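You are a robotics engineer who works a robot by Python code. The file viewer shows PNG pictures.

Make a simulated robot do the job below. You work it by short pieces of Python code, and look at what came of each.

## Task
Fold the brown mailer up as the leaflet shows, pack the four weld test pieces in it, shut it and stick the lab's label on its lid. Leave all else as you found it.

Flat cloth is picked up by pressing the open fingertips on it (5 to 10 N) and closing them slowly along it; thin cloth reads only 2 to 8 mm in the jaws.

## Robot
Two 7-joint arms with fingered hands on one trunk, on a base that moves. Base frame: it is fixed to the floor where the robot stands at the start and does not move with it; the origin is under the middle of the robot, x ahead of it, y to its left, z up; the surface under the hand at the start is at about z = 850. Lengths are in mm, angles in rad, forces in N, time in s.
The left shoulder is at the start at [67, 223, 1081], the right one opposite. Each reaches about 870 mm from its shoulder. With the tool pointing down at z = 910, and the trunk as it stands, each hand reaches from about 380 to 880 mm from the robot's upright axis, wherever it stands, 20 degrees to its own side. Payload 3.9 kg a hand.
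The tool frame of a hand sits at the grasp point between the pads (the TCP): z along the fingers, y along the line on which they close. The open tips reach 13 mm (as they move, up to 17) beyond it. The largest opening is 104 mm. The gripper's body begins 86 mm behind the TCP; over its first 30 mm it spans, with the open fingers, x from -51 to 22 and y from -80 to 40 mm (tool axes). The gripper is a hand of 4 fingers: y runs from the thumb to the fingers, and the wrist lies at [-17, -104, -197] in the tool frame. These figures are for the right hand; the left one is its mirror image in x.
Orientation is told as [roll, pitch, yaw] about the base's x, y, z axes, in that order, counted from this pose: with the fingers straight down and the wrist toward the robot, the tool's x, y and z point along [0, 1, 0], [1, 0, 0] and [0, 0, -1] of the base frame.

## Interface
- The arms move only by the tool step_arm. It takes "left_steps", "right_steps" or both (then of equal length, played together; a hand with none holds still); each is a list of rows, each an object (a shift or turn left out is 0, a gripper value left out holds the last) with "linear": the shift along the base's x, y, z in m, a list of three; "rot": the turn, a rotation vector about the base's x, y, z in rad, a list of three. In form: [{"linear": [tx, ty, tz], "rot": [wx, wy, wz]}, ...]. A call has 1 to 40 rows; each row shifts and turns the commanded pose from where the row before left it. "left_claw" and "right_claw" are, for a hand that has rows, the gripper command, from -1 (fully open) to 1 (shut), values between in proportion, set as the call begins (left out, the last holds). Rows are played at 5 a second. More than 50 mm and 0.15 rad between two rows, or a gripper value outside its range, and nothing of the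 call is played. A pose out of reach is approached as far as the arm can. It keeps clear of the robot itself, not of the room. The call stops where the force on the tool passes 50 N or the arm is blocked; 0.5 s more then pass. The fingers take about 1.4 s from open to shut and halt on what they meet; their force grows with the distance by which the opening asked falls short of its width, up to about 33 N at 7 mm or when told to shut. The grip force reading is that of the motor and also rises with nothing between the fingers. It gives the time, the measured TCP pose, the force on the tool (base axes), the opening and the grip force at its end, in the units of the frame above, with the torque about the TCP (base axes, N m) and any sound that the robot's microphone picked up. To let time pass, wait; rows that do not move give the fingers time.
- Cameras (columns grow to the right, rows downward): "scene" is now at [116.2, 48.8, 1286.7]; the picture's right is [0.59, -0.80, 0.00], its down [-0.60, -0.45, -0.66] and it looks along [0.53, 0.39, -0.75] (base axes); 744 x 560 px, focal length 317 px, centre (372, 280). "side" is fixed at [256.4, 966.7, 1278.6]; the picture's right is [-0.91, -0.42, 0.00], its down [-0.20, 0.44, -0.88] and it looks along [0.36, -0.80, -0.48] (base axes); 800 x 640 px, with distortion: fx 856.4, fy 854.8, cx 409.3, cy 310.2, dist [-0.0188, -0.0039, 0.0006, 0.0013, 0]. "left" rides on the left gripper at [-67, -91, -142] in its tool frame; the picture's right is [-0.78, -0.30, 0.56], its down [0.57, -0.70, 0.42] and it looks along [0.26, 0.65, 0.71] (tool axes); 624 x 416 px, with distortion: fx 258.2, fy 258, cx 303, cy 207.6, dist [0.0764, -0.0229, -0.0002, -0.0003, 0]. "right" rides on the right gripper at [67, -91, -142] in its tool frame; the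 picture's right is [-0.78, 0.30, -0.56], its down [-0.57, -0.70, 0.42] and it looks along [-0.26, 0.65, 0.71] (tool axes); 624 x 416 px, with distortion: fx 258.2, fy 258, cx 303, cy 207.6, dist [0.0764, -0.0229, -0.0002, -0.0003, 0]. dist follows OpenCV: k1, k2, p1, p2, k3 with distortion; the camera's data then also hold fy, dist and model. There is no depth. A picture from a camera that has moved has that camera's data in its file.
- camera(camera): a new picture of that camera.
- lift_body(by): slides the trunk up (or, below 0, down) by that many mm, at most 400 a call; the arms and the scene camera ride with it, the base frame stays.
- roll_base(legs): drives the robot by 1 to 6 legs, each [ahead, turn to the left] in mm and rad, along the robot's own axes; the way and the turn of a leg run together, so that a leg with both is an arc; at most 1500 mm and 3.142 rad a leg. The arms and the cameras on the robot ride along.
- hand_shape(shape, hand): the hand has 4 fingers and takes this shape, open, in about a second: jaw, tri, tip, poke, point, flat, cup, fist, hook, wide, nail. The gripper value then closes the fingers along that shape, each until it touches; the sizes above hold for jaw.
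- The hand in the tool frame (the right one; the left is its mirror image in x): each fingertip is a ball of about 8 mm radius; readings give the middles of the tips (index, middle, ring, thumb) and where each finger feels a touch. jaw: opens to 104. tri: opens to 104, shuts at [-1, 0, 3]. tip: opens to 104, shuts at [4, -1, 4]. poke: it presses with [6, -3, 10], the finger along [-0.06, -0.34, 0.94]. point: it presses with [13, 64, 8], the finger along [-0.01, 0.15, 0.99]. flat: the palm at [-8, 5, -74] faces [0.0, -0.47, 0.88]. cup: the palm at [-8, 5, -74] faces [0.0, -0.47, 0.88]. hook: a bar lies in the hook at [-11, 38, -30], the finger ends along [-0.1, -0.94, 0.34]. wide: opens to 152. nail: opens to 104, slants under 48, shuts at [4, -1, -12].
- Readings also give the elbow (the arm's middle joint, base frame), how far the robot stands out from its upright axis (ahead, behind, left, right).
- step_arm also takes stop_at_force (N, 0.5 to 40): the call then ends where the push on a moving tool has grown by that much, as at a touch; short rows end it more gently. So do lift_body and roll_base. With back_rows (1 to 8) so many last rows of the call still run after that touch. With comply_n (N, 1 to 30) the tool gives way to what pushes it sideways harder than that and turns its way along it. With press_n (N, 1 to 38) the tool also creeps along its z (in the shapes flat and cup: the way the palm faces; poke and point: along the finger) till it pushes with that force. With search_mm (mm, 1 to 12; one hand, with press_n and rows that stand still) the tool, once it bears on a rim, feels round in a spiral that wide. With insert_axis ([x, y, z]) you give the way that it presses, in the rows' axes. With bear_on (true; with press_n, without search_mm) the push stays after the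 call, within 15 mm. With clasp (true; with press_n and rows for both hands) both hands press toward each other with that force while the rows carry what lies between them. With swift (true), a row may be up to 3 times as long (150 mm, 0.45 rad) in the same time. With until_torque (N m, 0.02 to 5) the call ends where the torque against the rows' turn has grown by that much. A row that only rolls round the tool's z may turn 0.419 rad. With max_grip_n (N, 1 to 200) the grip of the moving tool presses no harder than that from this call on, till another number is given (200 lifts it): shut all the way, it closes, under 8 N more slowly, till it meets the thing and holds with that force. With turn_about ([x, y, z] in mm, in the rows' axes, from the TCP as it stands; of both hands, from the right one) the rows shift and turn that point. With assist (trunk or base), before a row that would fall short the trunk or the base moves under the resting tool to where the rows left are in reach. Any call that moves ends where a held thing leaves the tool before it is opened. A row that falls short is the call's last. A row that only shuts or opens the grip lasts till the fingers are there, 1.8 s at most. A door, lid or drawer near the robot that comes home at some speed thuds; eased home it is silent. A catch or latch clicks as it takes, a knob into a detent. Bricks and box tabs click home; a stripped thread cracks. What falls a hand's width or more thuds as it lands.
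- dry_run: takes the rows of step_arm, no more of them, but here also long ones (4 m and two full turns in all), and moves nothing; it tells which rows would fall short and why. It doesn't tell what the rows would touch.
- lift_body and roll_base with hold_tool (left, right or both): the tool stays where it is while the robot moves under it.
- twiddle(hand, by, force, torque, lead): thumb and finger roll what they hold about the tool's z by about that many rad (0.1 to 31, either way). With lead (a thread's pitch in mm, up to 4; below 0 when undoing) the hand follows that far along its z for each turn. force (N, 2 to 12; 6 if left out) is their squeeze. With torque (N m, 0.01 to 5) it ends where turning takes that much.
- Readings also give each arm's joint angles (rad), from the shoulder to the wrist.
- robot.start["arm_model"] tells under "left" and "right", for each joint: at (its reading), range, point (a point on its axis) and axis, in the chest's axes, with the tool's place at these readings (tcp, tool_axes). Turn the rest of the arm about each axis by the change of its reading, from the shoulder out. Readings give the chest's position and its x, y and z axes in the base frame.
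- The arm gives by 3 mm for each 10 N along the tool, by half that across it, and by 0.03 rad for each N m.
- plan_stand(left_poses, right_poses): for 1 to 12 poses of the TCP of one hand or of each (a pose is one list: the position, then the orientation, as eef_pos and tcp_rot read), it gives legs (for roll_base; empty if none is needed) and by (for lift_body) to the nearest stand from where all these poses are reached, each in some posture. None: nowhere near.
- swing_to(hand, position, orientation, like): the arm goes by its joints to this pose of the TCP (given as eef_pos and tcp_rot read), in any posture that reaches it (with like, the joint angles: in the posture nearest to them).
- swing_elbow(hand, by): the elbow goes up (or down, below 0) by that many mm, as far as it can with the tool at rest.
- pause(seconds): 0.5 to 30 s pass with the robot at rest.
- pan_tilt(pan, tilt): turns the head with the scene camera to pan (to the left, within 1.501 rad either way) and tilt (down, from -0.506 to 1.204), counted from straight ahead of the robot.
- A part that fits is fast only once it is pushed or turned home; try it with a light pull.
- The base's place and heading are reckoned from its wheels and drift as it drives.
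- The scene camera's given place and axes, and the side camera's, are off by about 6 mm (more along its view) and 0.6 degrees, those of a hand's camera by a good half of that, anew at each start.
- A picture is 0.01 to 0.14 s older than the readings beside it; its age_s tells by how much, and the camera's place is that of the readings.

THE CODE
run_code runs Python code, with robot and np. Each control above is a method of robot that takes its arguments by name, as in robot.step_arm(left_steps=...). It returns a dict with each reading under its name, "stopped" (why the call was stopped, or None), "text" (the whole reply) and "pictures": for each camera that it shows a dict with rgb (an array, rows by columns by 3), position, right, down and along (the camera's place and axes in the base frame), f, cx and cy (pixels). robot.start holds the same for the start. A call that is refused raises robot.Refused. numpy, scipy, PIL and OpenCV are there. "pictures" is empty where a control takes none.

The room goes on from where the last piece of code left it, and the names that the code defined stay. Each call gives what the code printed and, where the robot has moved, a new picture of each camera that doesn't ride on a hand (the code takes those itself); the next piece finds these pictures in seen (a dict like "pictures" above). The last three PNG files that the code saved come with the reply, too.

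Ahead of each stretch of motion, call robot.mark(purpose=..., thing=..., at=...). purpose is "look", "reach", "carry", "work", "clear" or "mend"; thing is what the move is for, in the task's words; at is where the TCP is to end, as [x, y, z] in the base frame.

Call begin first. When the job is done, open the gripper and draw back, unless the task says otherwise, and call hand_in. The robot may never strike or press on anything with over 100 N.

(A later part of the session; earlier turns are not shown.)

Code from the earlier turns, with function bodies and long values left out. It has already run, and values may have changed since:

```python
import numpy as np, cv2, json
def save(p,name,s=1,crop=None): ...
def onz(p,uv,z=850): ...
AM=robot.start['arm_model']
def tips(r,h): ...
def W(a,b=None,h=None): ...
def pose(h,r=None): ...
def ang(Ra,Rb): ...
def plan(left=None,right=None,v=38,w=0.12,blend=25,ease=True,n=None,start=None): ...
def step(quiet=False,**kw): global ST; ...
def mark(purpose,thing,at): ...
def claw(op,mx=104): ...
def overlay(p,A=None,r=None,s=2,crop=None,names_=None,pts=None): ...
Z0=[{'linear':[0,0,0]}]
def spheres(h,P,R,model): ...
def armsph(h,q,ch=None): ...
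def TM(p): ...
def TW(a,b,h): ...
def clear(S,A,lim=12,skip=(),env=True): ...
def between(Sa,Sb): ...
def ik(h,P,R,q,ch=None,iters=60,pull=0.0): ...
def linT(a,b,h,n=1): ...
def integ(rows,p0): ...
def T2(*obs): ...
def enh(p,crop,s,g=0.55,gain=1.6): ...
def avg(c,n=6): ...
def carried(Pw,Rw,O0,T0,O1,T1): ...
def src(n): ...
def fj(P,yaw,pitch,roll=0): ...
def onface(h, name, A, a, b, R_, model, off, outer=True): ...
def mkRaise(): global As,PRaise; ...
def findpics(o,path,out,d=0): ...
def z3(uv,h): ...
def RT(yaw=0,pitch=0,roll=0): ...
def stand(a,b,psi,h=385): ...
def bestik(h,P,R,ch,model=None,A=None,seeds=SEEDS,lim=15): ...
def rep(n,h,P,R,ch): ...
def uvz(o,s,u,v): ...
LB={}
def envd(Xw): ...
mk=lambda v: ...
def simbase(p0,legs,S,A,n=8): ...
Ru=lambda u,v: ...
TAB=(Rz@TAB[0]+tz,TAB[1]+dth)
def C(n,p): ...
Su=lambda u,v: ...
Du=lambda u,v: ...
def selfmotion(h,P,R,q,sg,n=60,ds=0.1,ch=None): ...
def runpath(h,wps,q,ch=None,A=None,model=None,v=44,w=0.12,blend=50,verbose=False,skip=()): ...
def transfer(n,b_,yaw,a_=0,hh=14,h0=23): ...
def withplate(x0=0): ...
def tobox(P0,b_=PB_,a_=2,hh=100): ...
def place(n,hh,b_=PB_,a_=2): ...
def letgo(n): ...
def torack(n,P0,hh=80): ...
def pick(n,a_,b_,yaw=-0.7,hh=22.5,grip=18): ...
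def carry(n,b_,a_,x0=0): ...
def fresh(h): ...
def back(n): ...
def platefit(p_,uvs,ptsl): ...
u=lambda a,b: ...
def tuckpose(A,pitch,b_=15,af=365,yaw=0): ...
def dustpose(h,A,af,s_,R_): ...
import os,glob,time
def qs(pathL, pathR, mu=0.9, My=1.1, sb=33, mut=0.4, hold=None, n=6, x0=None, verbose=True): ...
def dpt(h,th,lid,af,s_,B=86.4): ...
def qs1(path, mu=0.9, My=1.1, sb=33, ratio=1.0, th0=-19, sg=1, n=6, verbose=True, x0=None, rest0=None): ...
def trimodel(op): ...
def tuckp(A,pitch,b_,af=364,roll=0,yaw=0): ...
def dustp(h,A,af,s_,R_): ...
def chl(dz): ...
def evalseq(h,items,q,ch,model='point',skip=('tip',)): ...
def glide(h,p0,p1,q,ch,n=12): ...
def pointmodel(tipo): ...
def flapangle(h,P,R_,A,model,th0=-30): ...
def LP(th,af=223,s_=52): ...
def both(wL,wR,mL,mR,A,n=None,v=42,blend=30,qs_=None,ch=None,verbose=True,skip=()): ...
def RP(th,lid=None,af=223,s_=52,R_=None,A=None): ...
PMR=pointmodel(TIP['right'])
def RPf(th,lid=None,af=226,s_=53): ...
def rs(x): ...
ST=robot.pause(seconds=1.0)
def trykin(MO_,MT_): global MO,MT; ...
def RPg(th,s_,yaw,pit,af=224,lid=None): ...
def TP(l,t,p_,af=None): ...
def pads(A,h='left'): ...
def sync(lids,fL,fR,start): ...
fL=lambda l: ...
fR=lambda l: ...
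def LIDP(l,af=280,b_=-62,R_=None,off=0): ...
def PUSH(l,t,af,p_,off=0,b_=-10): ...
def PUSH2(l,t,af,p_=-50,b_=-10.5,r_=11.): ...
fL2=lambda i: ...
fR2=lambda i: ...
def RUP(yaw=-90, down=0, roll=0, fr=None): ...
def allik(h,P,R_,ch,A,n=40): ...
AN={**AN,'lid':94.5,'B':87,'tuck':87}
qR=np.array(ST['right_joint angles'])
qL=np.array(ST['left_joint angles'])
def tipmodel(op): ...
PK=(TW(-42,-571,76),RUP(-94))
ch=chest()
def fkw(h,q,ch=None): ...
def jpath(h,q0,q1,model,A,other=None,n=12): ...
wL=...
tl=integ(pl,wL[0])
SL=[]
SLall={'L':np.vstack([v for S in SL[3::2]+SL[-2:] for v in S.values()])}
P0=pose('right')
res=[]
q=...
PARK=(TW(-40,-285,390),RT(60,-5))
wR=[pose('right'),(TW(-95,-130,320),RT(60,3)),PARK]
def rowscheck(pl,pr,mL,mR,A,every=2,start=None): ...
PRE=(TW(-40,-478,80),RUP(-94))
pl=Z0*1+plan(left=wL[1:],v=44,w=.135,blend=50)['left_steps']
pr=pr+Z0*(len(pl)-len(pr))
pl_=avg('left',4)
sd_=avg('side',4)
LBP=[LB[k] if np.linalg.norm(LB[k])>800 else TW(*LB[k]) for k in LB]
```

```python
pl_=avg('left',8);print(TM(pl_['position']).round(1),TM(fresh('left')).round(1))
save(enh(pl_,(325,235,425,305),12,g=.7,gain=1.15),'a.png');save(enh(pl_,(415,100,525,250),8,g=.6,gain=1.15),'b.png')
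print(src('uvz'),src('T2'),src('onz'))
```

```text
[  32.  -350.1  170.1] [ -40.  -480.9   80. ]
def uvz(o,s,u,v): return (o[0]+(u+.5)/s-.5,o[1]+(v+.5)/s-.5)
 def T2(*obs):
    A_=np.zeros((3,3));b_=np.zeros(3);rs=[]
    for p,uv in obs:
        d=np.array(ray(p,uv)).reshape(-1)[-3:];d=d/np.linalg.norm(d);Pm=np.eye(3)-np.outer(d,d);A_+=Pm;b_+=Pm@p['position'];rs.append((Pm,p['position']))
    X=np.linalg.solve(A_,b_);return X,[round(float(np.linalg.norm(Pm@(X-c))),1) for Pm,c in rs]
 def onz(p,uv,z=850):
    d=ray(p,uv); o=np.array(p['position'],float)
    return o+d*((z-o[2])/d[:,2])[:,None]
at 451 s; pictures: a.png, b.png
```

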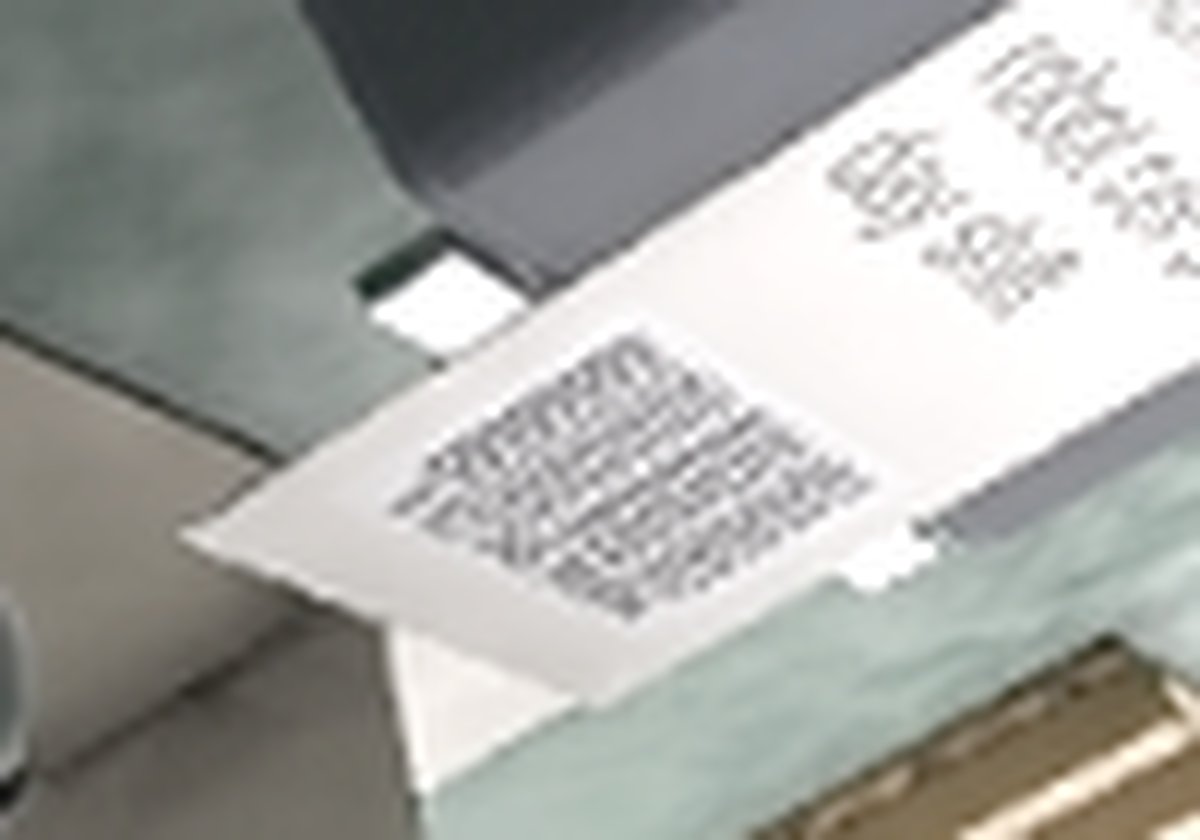

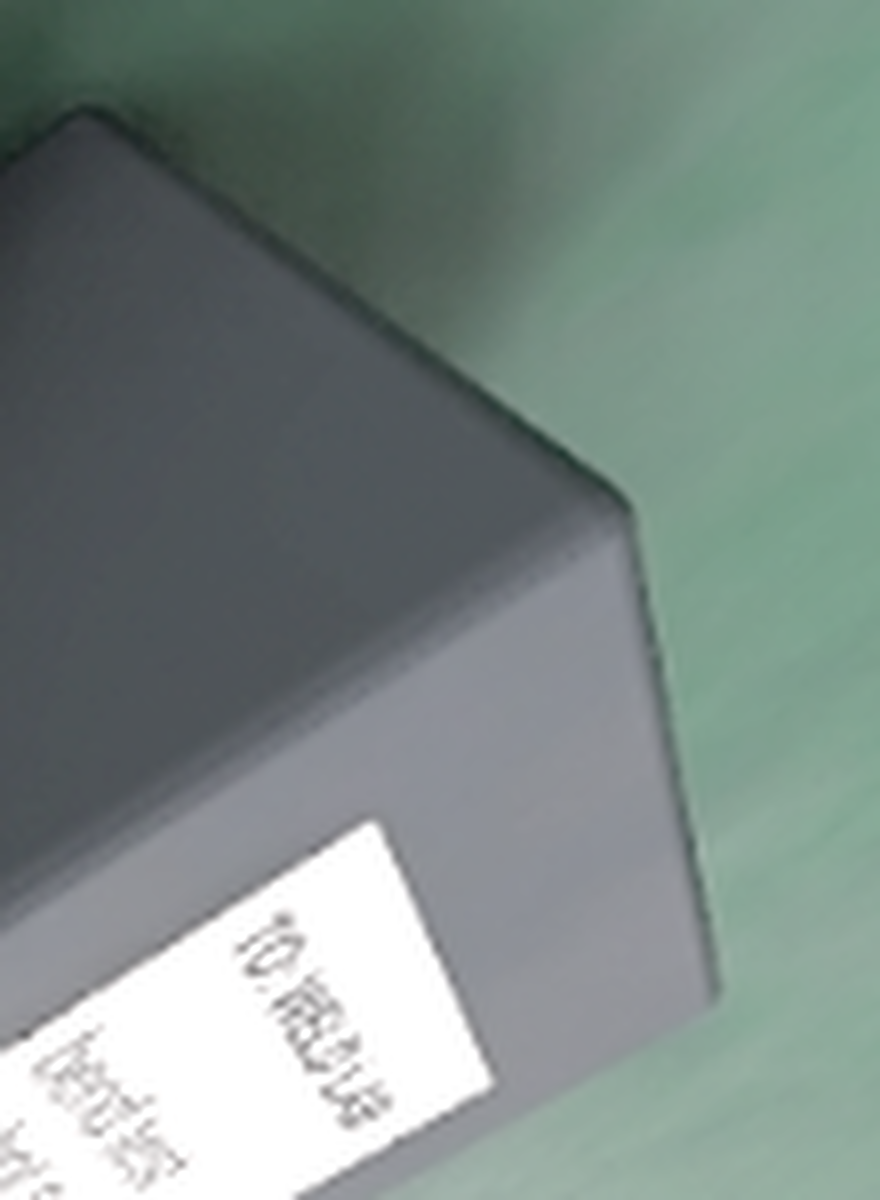

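```python
z0=TAB[0][2]
ua=lambda u,v: uvz((325,235),12,u,v);ub=lambda u,v: uvz((415,100),8,u,v)
Xb=TM(onz(pl_,ub(88,103),z0)[0]);print('back-left bottom',Xb.round(1),'front-left bottom',TM(onz(pl_,uvz((0,0),2.2,719,421),z0)[0]).round(1))
for h_ in(72,75,78):
    print(h_,{k:TM(onz(pl_,uv,z0+h_)[0])[:2].round(1).tolist() for k,uv in dict(BLtop=ub(628,508),FLtop=ua(408,188),FL=ua(180,538),FR=ua(596,710),lip=ua(368,316),lipb=ua(448,254),BL=ub(375,820),BR=ub(495,1083)).items()})
us=lambda u,v: uvz((495,70),8,u,v)
for k,u1,u2 in(('FL',ua(180,538),us(935,360)),('FR',ua(596,710),us(958,250)),('BL',ub(375,820),us(303,313)),('BR',ub(495,1083),us(357,207))):
    X,e=T2((pl_,u1),(sd_,u2));print(k,TM(X).round(1),e)
sc_=avg('scene',6);save(enh(sc_,(600,365,730,450),9,g=.7,gain=1.2),'c.png')
pr_=avg('right',4);save(pr_,'right.png',s=2)
```

```text
back-left bottom [  88.7 -537.3    0. ] front-left bottom [ -19.  -535.8    0. ]
72 {'BLtop': [89.0, -539.1], 'FLtop': [-19.5, -535.9], 'FL': [-55.3, -561.0], 'FR': [-56.2, -638.3], 'lip': [-29.9, -548.0], 'lipb': [-22.3, -547.0], 'BL': [62.3, -563.4], 'BR': [61.6, -641.9]}
75 {'BLtop': [87.3, -533.4], 'FLtop': [-17.9, -530.3], 'FL': [-52.6, -554.5], 'FR': [-53.5, -629.4], 'lip': [-28.0, -542.0], 'lipb': [-20.6, -541.0], 'BL': [61.4, -556.9], 'BR': [60.7, -632.9]}
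78 {'BLtop': [85.5, -527.6], 'FLtop': [-16.3, -524.6], 'FL': [-50.0, -548.1], 'FR': [-50.8, -620.6], 'lip': [-26.1, -535.9], 'lipb': [-19.0, -535.0], 'BL': [60.5, -550.4], 'BR': [59.8, -624.0]}
FL [ -50.1 -548.9   77. ] [0.6, 0.6]
FR [ -50.6 -619.9   78.1] [0.1, 0.1]
BL [  64.3 -562.9   72.6] [2.0, 2.0]
BR [  62.5 -630.1   75.9] [2.1, 2.1]
at 451 s; pictures: c.png, right.png
```

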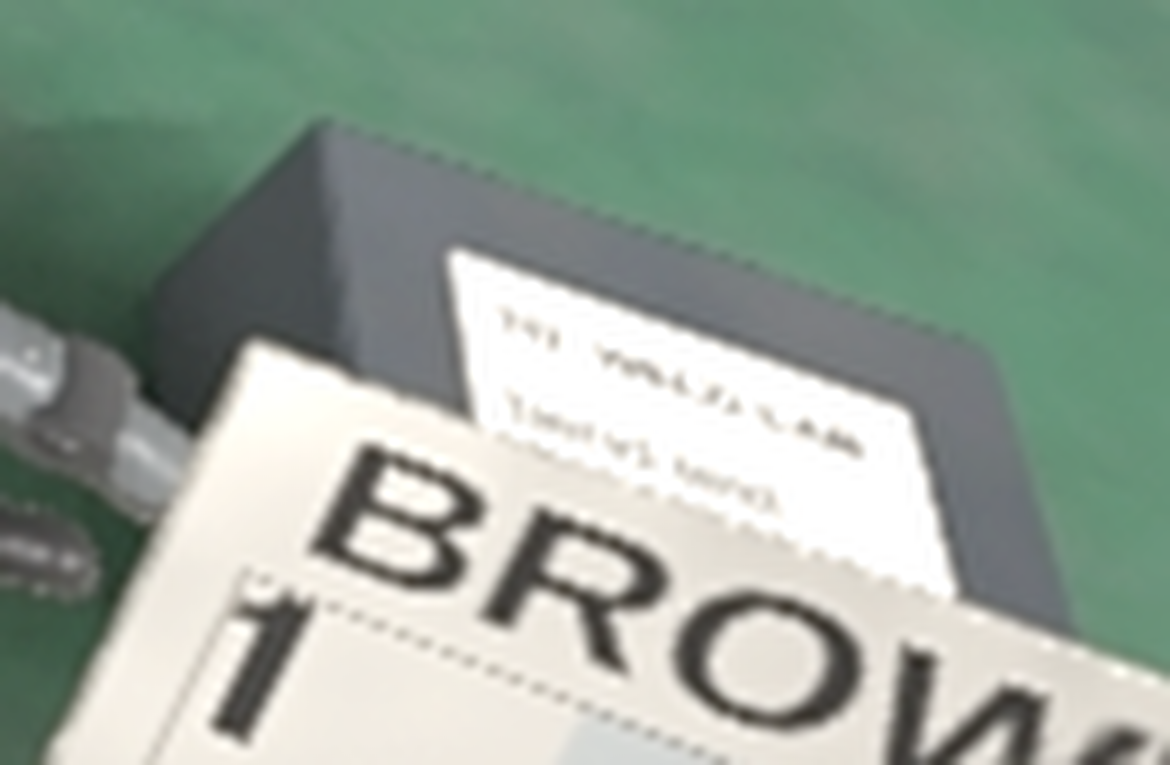

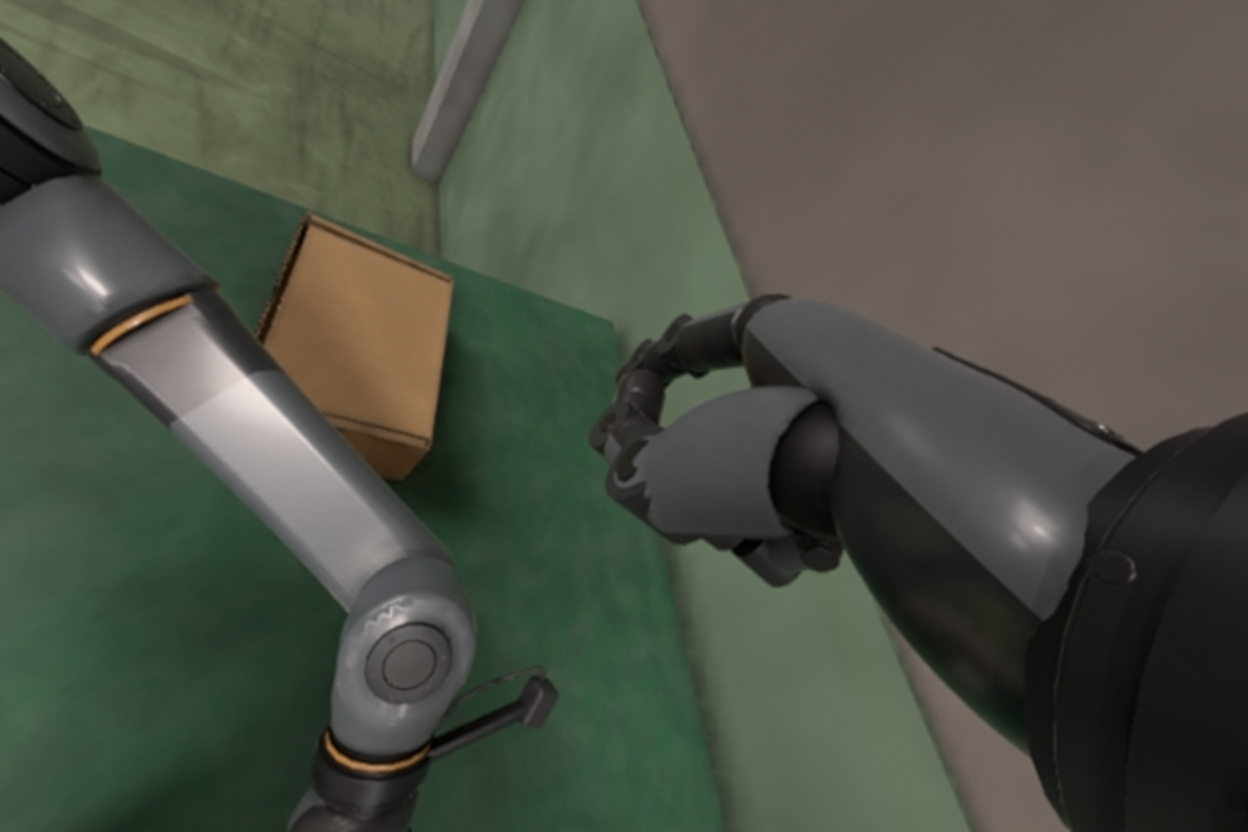

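```python
PK=(TW(-46.5,-574,74),RUP(-92));st=(fresh('left'),pose('left')[1])
w_=[(TW(-47,-520,75),PK[1]),PK]
pp=plan(left=w_,v=22,blend=15,start={'left':st});print(len(pp['left_steps']),robot.dry_run(**pp)['text'][:22])
r=step(left_steps=pp['left_steps']+Z0);time.sleep(.4)
print(TM(pose('left')[0]).round(1),TM(fresh('left')).round(1),TM(tips(ST,'left')).round(1).tolist())
pl2=avg('left',6);save(enh(pl2,(230,120,560,340),4,g=.6,gain=1.15),'a.png')
```

```text
6 every row is in reach

stopped: None | t 452.2 | chest z 1265.9
left M [  86.4 -600.3   74.4] ypr [-126.3   89.7  138. ] F [-0.6 -0.4  0. ] T [-0.01, 0.0, -0.02] op 32.3 g 0.0 tip
    tips [[95.1, -604.0, 51.0], [70.5, -555.9, 76.8], [50.8, -549.4, 81.3], [86.7, -603.0, 99.7]] q [0.97, -0.12, -1.09, 0.62, -1.31, 0.76, -1.35]
right M [  51.5 -317.3  390. ] ypr [67.7 -5.1 -0. ] F [-0.  -0.4  0. ] T [0.01, 0.0, 0.02] op 0.0 g 0.1 point
    tips [[63.7, -253.7, 395.3], [56.8, -332.2, 445.1], [73.5, -343.4, 449.5], [44.6, -284.7, 419.1]] q [1.3, 1.25, -0.79, 2.14, 1.68, -1.13, 0.27]
  * left joints allow a turn about the tool's z of [0.873, -0.175]
[ -47.8 -571.    74.4] [ -48.1 -571.2   74.7] [[-39.7, -575.8, 51.0], [-57.6, -524.9, 76.8], [-76.3, -515.8, 81.3], [-47.8, -573.8, 99.7]]
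at 452 s; pictures: scene, side, a.png
```

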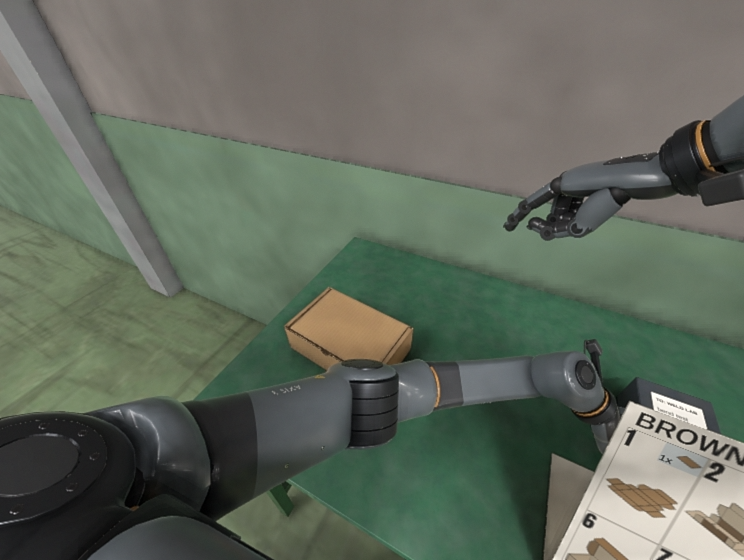

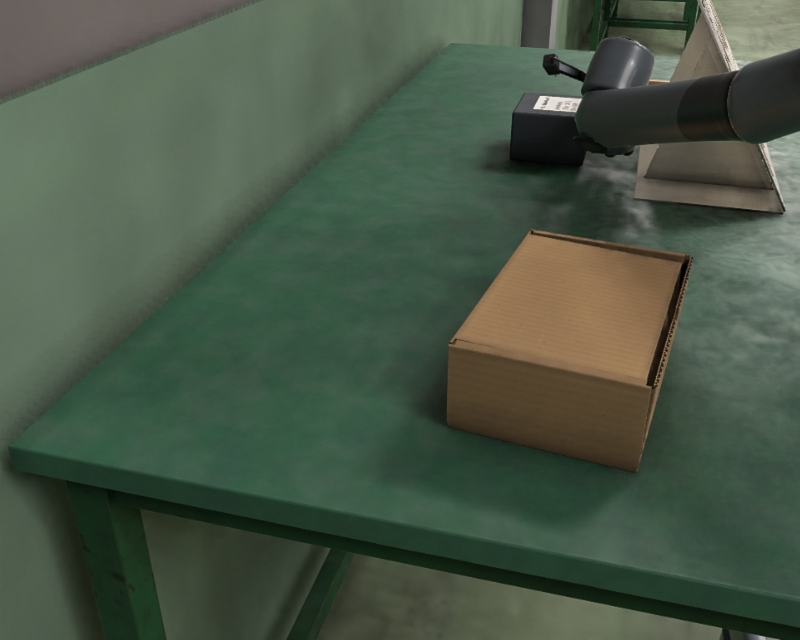

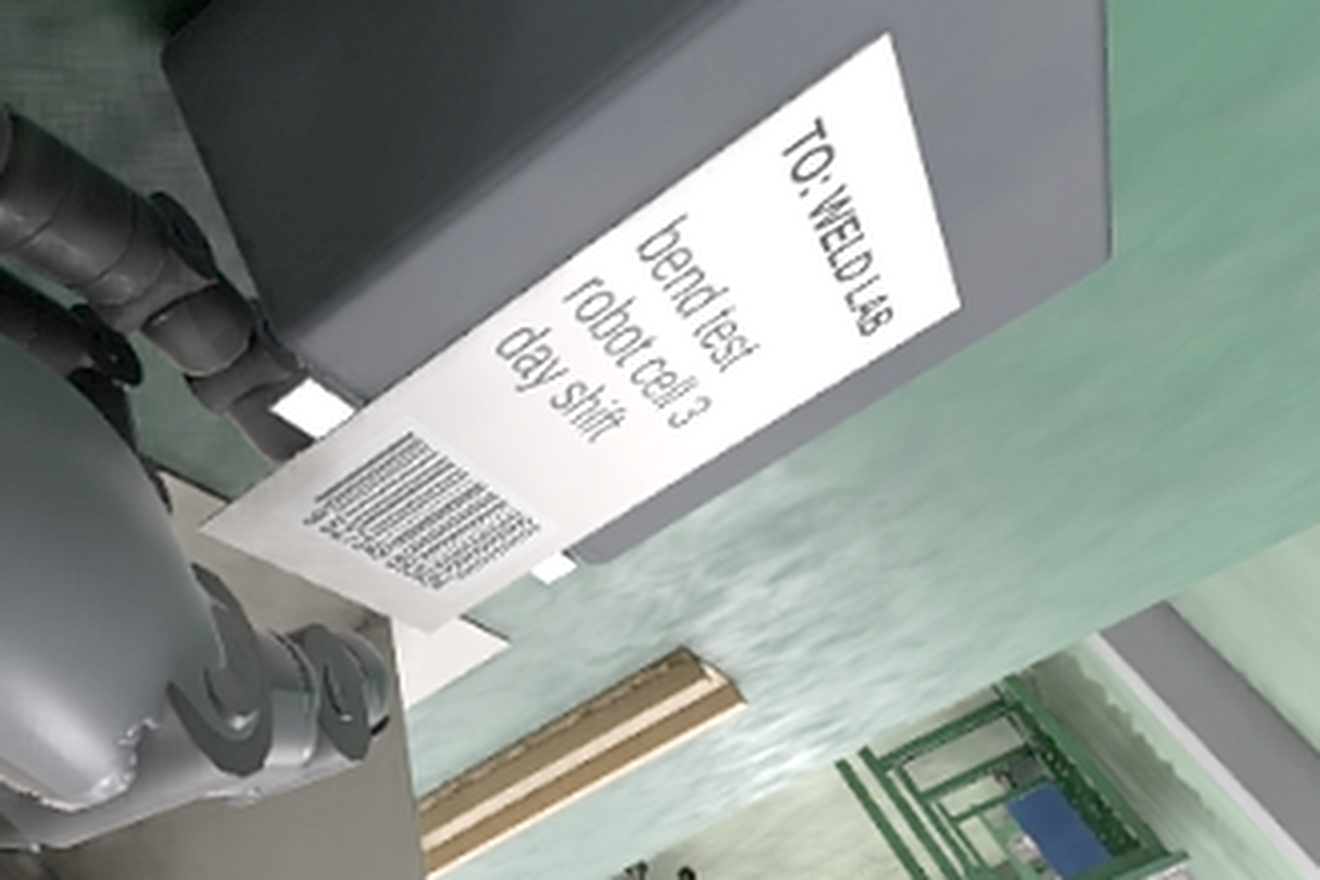

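```python
uc=lambda u,v: uvz((230,120),4,u,v)
for k,u1,u2 in(('FL',ua(180,538),uc(198,528)),('FR',ua(596,710),uc(430,634)),('lip',ua(368,316),uc(272,409)),('BL',ub(375,820),uc(888,32)),('BR',ub(495,1083),uc(961,305))):
    X,e=T2((pl_,u1),(pl2,u2));print(k,TM(X).round(1),e,TM(onz(pl2,u2,z0+75)[0]).round(1))
P_,R_=fresh('left'),pose('left')[1];print('pinch',TM(P_+R_@np.array([-4,-1,4.])).round(1))
```

```text
FL [ -52.3 -552.8   76. ] [0.4, 0.4] [ -53.6 -554.4   75. ]
FR [ -54.2 -630.4   74.9] [0.4, 0.4] [ -54.7 -630.7   75. ]
lip [ -28.5 -542.4   74.9] [0.4, 0.4] [ -28.9 -542.5   75. ]
BL [  61.2 -556.7   74.9] [0.2, 0.2] [  60.9 -556.4   75. ]
BR [  60.7 -635.3   74. ] [0.2, 0.2] [  60.1 -632.8   75. ]
pinch [ -44.3 -575.3   75.7]
at 452 s; pictures: none, as the robot has not moved
```

```python
mark('work',"the lab's label",TW(-45.5,-572,74.5))
r=step(left_steps=linT(2.2,-1,-.5)+Z0*5,left_claw=1,max_grip_n=12);time.sleep(.3)
print(TM(pose('left')[0]).round(1),TM(fresh('left')).round(1),TM(tips(ST,'left')).round(1).tolist(),ST['left_fingertips'])
pl3=avg('left',6);save(enh(pl3,(230,120,560,340),4,g=.6,gain=1.15),'a.png')
```

```text
stopped: None | t 453.9 | chest z 1265.9
left M [  89.3 -601.2   73.8] ypr [-128.4   89.7  135.7] F [-0.1 -0.1  1. ] T [0.0, -0.01, -0.06] op 0.0 g 8.9 tip
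    tips [[96.8, -605.6, 68.8], [73.4, -556.9, 76.2], [53.6, -550.5, 80.7], [90.0, -604.7, 82.3]] q [0.97, -0.13, -1.09, 0.6, -1.3, 0.76, -1.36]
right M [  51.5 -317.2  389.9] ypr [67.7 -5.1 -0. ] F [ 0.8 -0.2 -0.5] T [0.01, 0.02, 0.03] op 0.0 g 0.1 point
    tips [[63.7, -253.6, 395.2], [56.9, -332.1, 445.0], [73.6, -343.3, 449.4], [44.6, -284.6, 419.0]] q [1.3, 1.25, -0.79, 2.14, 1.68, -1.13, 0.27]
  * left_mean force [0.01, -0.17, 0.02]
  * left_touch [[-6.8, -0.8, 4.4], None, None, [-0.2, -1.5, 3.8]]
  * right_mean force [0.01, -0.16, 0.09]
  * left joints allow a turn about the tool's z of [0.873, -0.175]
[ -45.  -572.3   73.8] [ -45.2 -572.7   74.5] [[-38.2, -577.7, 68.8], [-54.9, -526.3, 76.2], [-73.6, -517.2, 80.7], [-44.8, -575.8, 82.3]] [[-7.0, 5.0, 5.1], [11.4, -2.5, -45.7], [30.4, -7.0, -54.1], [-0.3, -8.4, 3.5]]
at 454 s; pictures: scene, side, a.png
```

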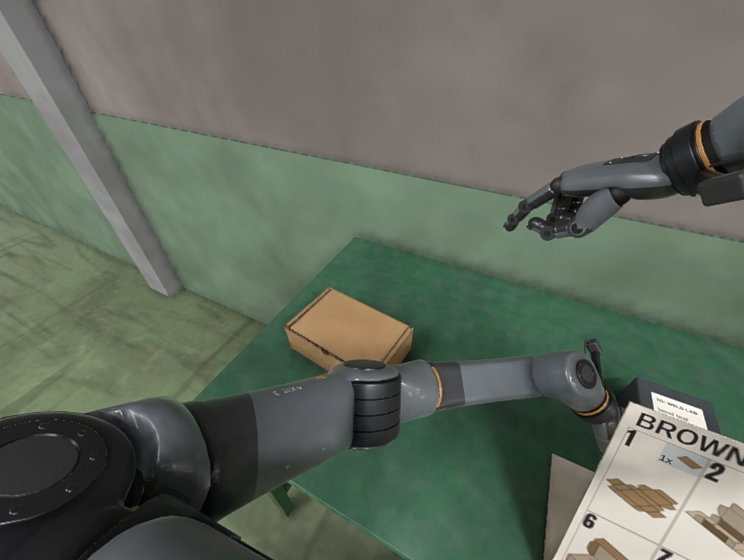

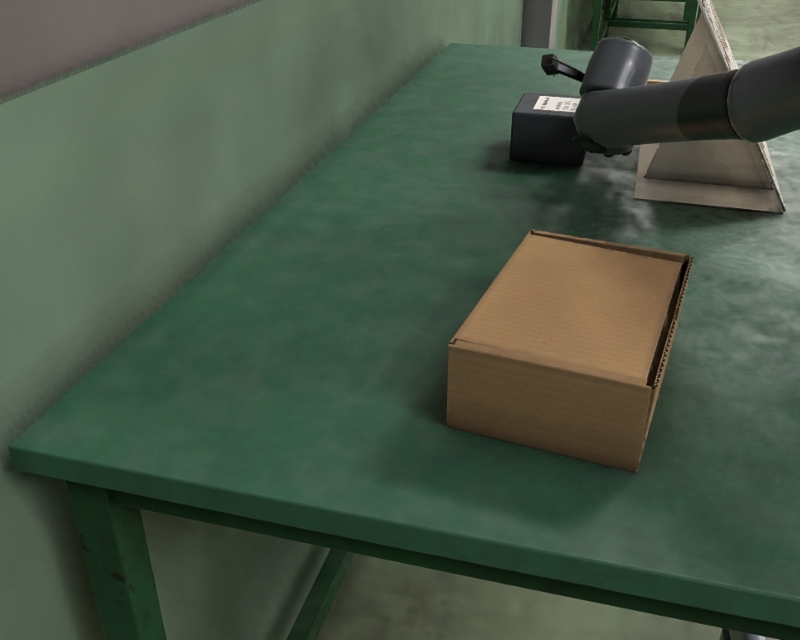

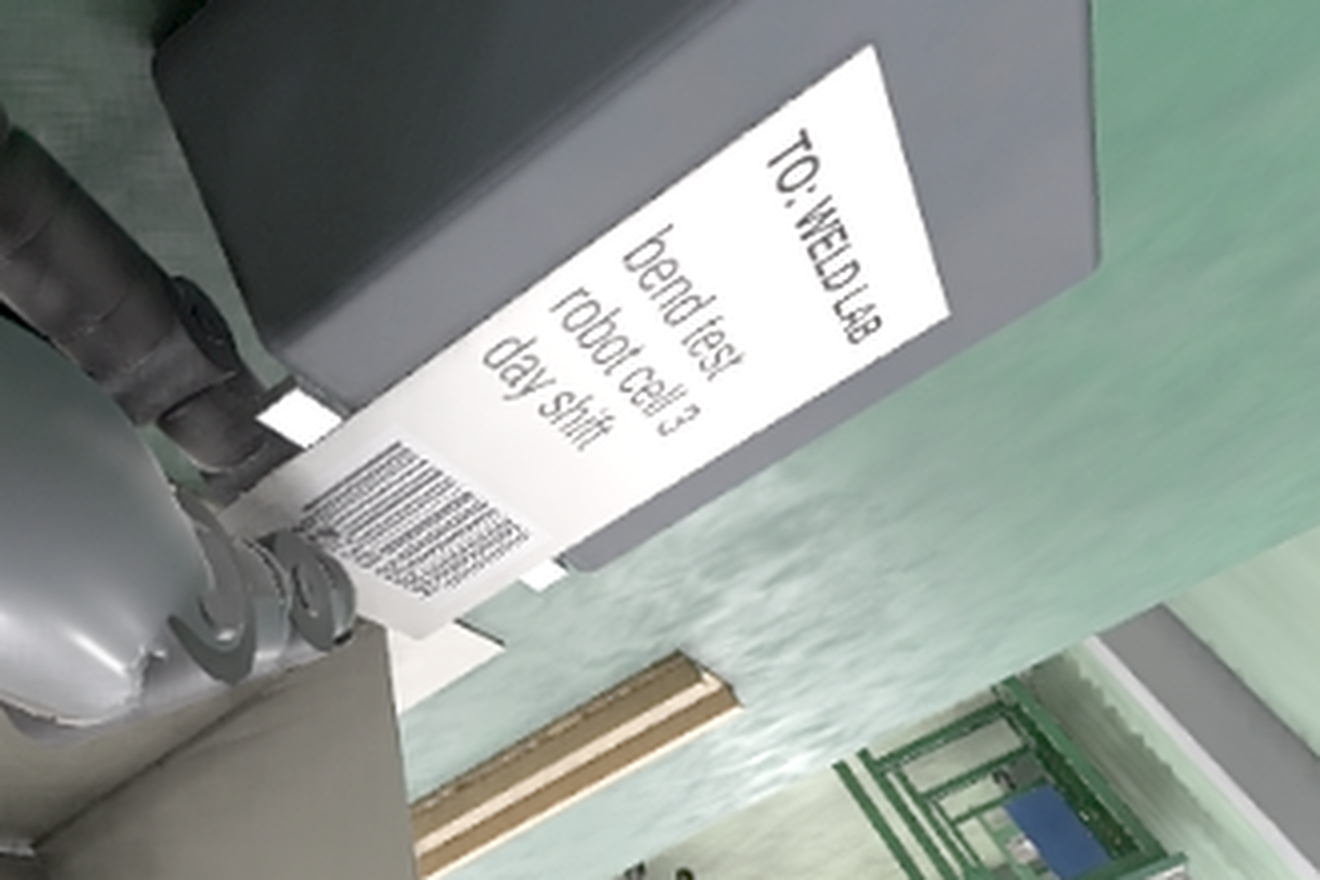

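```python
P0=(fresh('left'),pose('left')[1]);T0=TM(P0[0])
def PEEL(da,dh,ro,yw=-92): return (TW(*(T0+[da,0,dh])),RUP(yw,0,ro))
w_=[PEEL(1,10,-4),PEEL(2.5,20,-8)]
full=w_+[PEEL(5,32,-11),PEEL(11,48,-14),PEEL(20,66,-16)]
print(robot.dry_run(**plan(left=full,v=6,blend=3,start={'left':P0}))['text'][:200])
mark('work',"the lab's label",full[-1][0])
pp=plan(left=w_,v=5,blend=3,start={'left':P0},ease=False)
r=step(left_steps=pp['left_steps']+Z0*2,stop_at_force=5);time.sleep(.3)
print(TM(pose('left')[0]).round(1),ST['left_fingertips'])
pl3=avg('left',6);save(enh(pl3,(230,80,560,340),4,g=.6,gain=1.15),'a.png')
```

```text
every row is in reach
left fingertips at the last pose, as now bent (base frame): [[539.0, -275.0, 983.0], [516.0, -228.0, 996.0], [498.0, -223.0, 1005.0], [536.0, -275.0, 999.0]]
stopped: None | t 455.4 | chest z 1266.7
left M [  91.3 -601.2   94.9] ypr [-174.6   82.4   89.6] F [ 0.1 -0.6 -0.8] T [0.0, 0.04, -0.01] op 0.0 g 11.8 tip
    tips [[98.6, -604.1, 93.6], [75.3, -545.6, 98.9], [56.0, -540.9, 103.1], [90.0, -603.0, 101.1]] q [1.08, -0.11, -1.24, 0.57, -1.05, 0.82, -1.29]
right M [  51.5 -317.3  389.8] ypr [67.7 -5.1 -0. ] F [-1.   0.5 -0.7] T [-0.01, -0.02, 0.01] op 0.0 g 0.1 point
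    tips [[63.7, -253.7, 395.1], [56.8, -332.2, 444.9], [73.5, -343.4, 449.3], [44.6, -284.7, 418.9]] q [1.29, 1.26, -0.8, 2.14, 1.67, -1.12, 0.27]
  * left_mean force [0.09, -0.12, 0.22]
  * left_touch [[-2.9, -1.4, 2.8], None, None, [-2.7, -2.7, 3.3]]
  * right_mean force [0.05, 0.31, 0.07]
  * left joints allow a turn about the tool's z of [1.047, -0.175]
[ -43.  -572.5   94.9] [[-7.0, 0.4, 3.7], [10.7, -2.5, -56.9], [29.8, -4.2, -63.6], [2.3, -5.9, 1.7]]
at 455 s; pictures: scene, side, a.png
```

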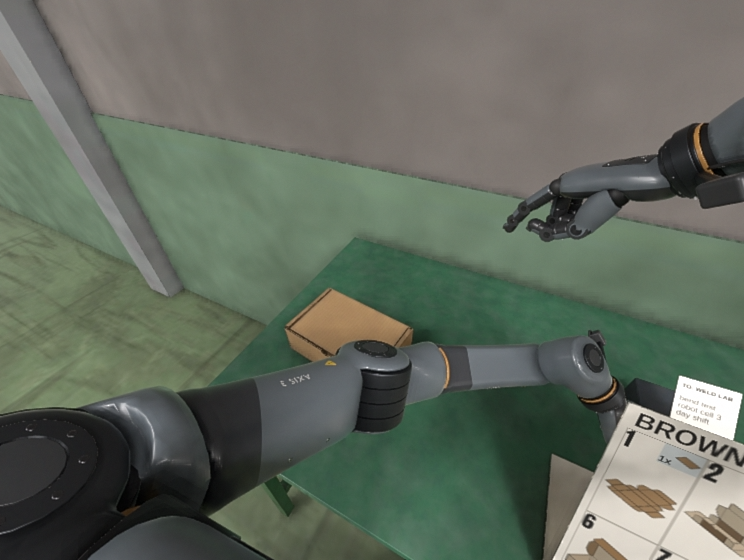

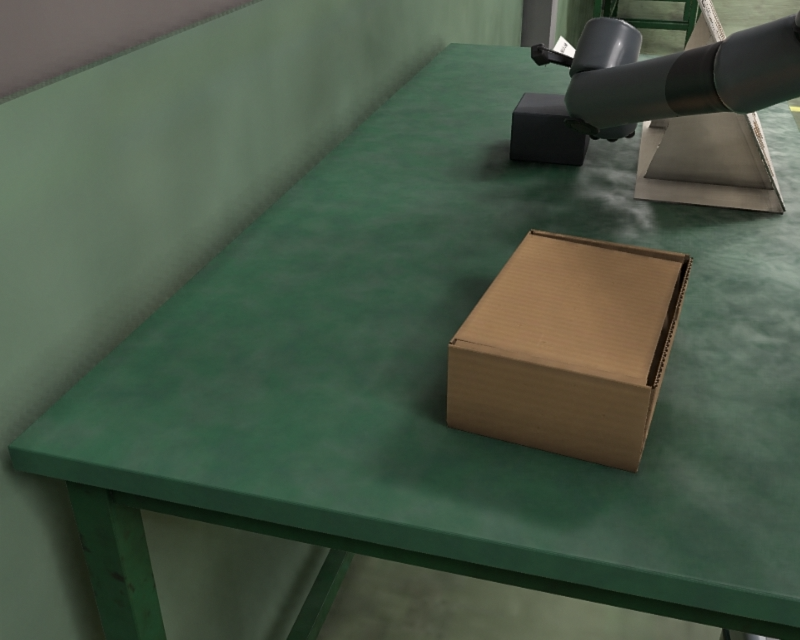

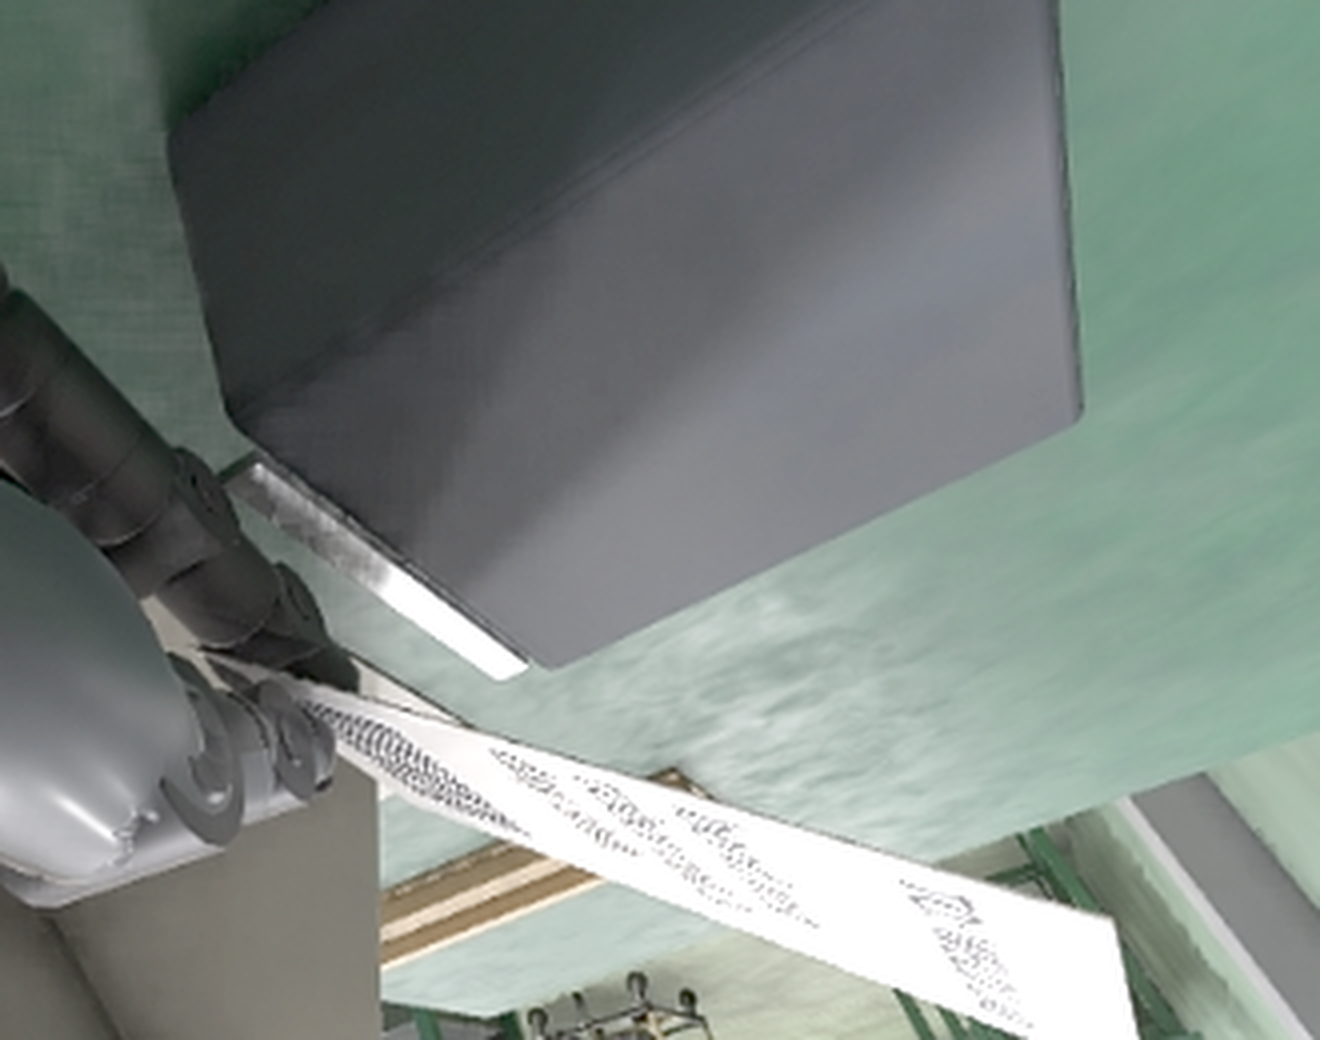

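```python
P0=(fresh('left'),pose('left')[1])
mark('carry',"the lab's label",W(-45,5,125))
pp=plan(left=[(TW(-42,-560,120),RUP(-91,0,-12))],n=4,start={'left':P0})
r=step(left_steps=pp['left_steps']+Z0*2,max_grip_n=4.5);time.sleep(.3)
print(TM(pose('left')[0]).round(1),ST['left_fingertips'])
pl3=avg('left',6);sc_=avg('scene',4);sd_=avg('side',4)
save(enh(pl3,(230,150,624,416),3.4,g=.7,gain=1.05),'a.png');save(enh(sc_,(560,290,744,450),7,g=.8,gain=1.),'b.png');save(enh(sd_,(490,0,690,170),6,g=.7,gain=1.2),'c.png')
```

```text
stopped: None | t 457.1 | chest z 1265.9
left M [  90.2 -589.2  120.4] ypr [-173.1   77.8   90.4] F [ 0.4  0.1 -0.1] T [0.03, 0.03, 0.02] op 0.0 g 4.6 tip
    tips [[97.3, -592.1, 118.6], [73.9, -534.2, 125.4], [54.9, -529.6, 131.5], [91.4, -591.3, 128.3]] q [1.13, -0.02, -1.29, 0.7, -0.97, 0.84, -1.17]
right M [  51.5 -317.3  389.9] ypr [67.7 -5.1 -0. ] F [ 0.2 -0.2  0. ] T [0.01, -0.02, 0.02] op 0.0 g 0.1 point
    tips [[63.7, -253.7, 395.2], [56.8, -332.2, 445.0], [73.5, -343.4, 449.4], [44.6, -284.7, 419.0]] q [1.3, 1.25, -0.79, 2.14, 1.68, -1.13, 0.27]
  * left_mean force [0.4, -0.31, 0.04]
  * left_touch [[-2.4, -3.1, 2.6], None, None, [-3.2, -3.7, 2.9]]
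  * right_mean force [0.2, 0.04, 0.19]
  * left joints allow a turn about the tool's z of [0.873, -0.349]
[ -42.6 -560.5  120.4] [[-7.0, 0.4, 3.7], [10.8, -2.8, -56.4], [30.1, -4.9, -63.2], [0.7, -7.9, 2.3]]
at 457 s; pictures: scene, side, a.png, b.png, c.png
```

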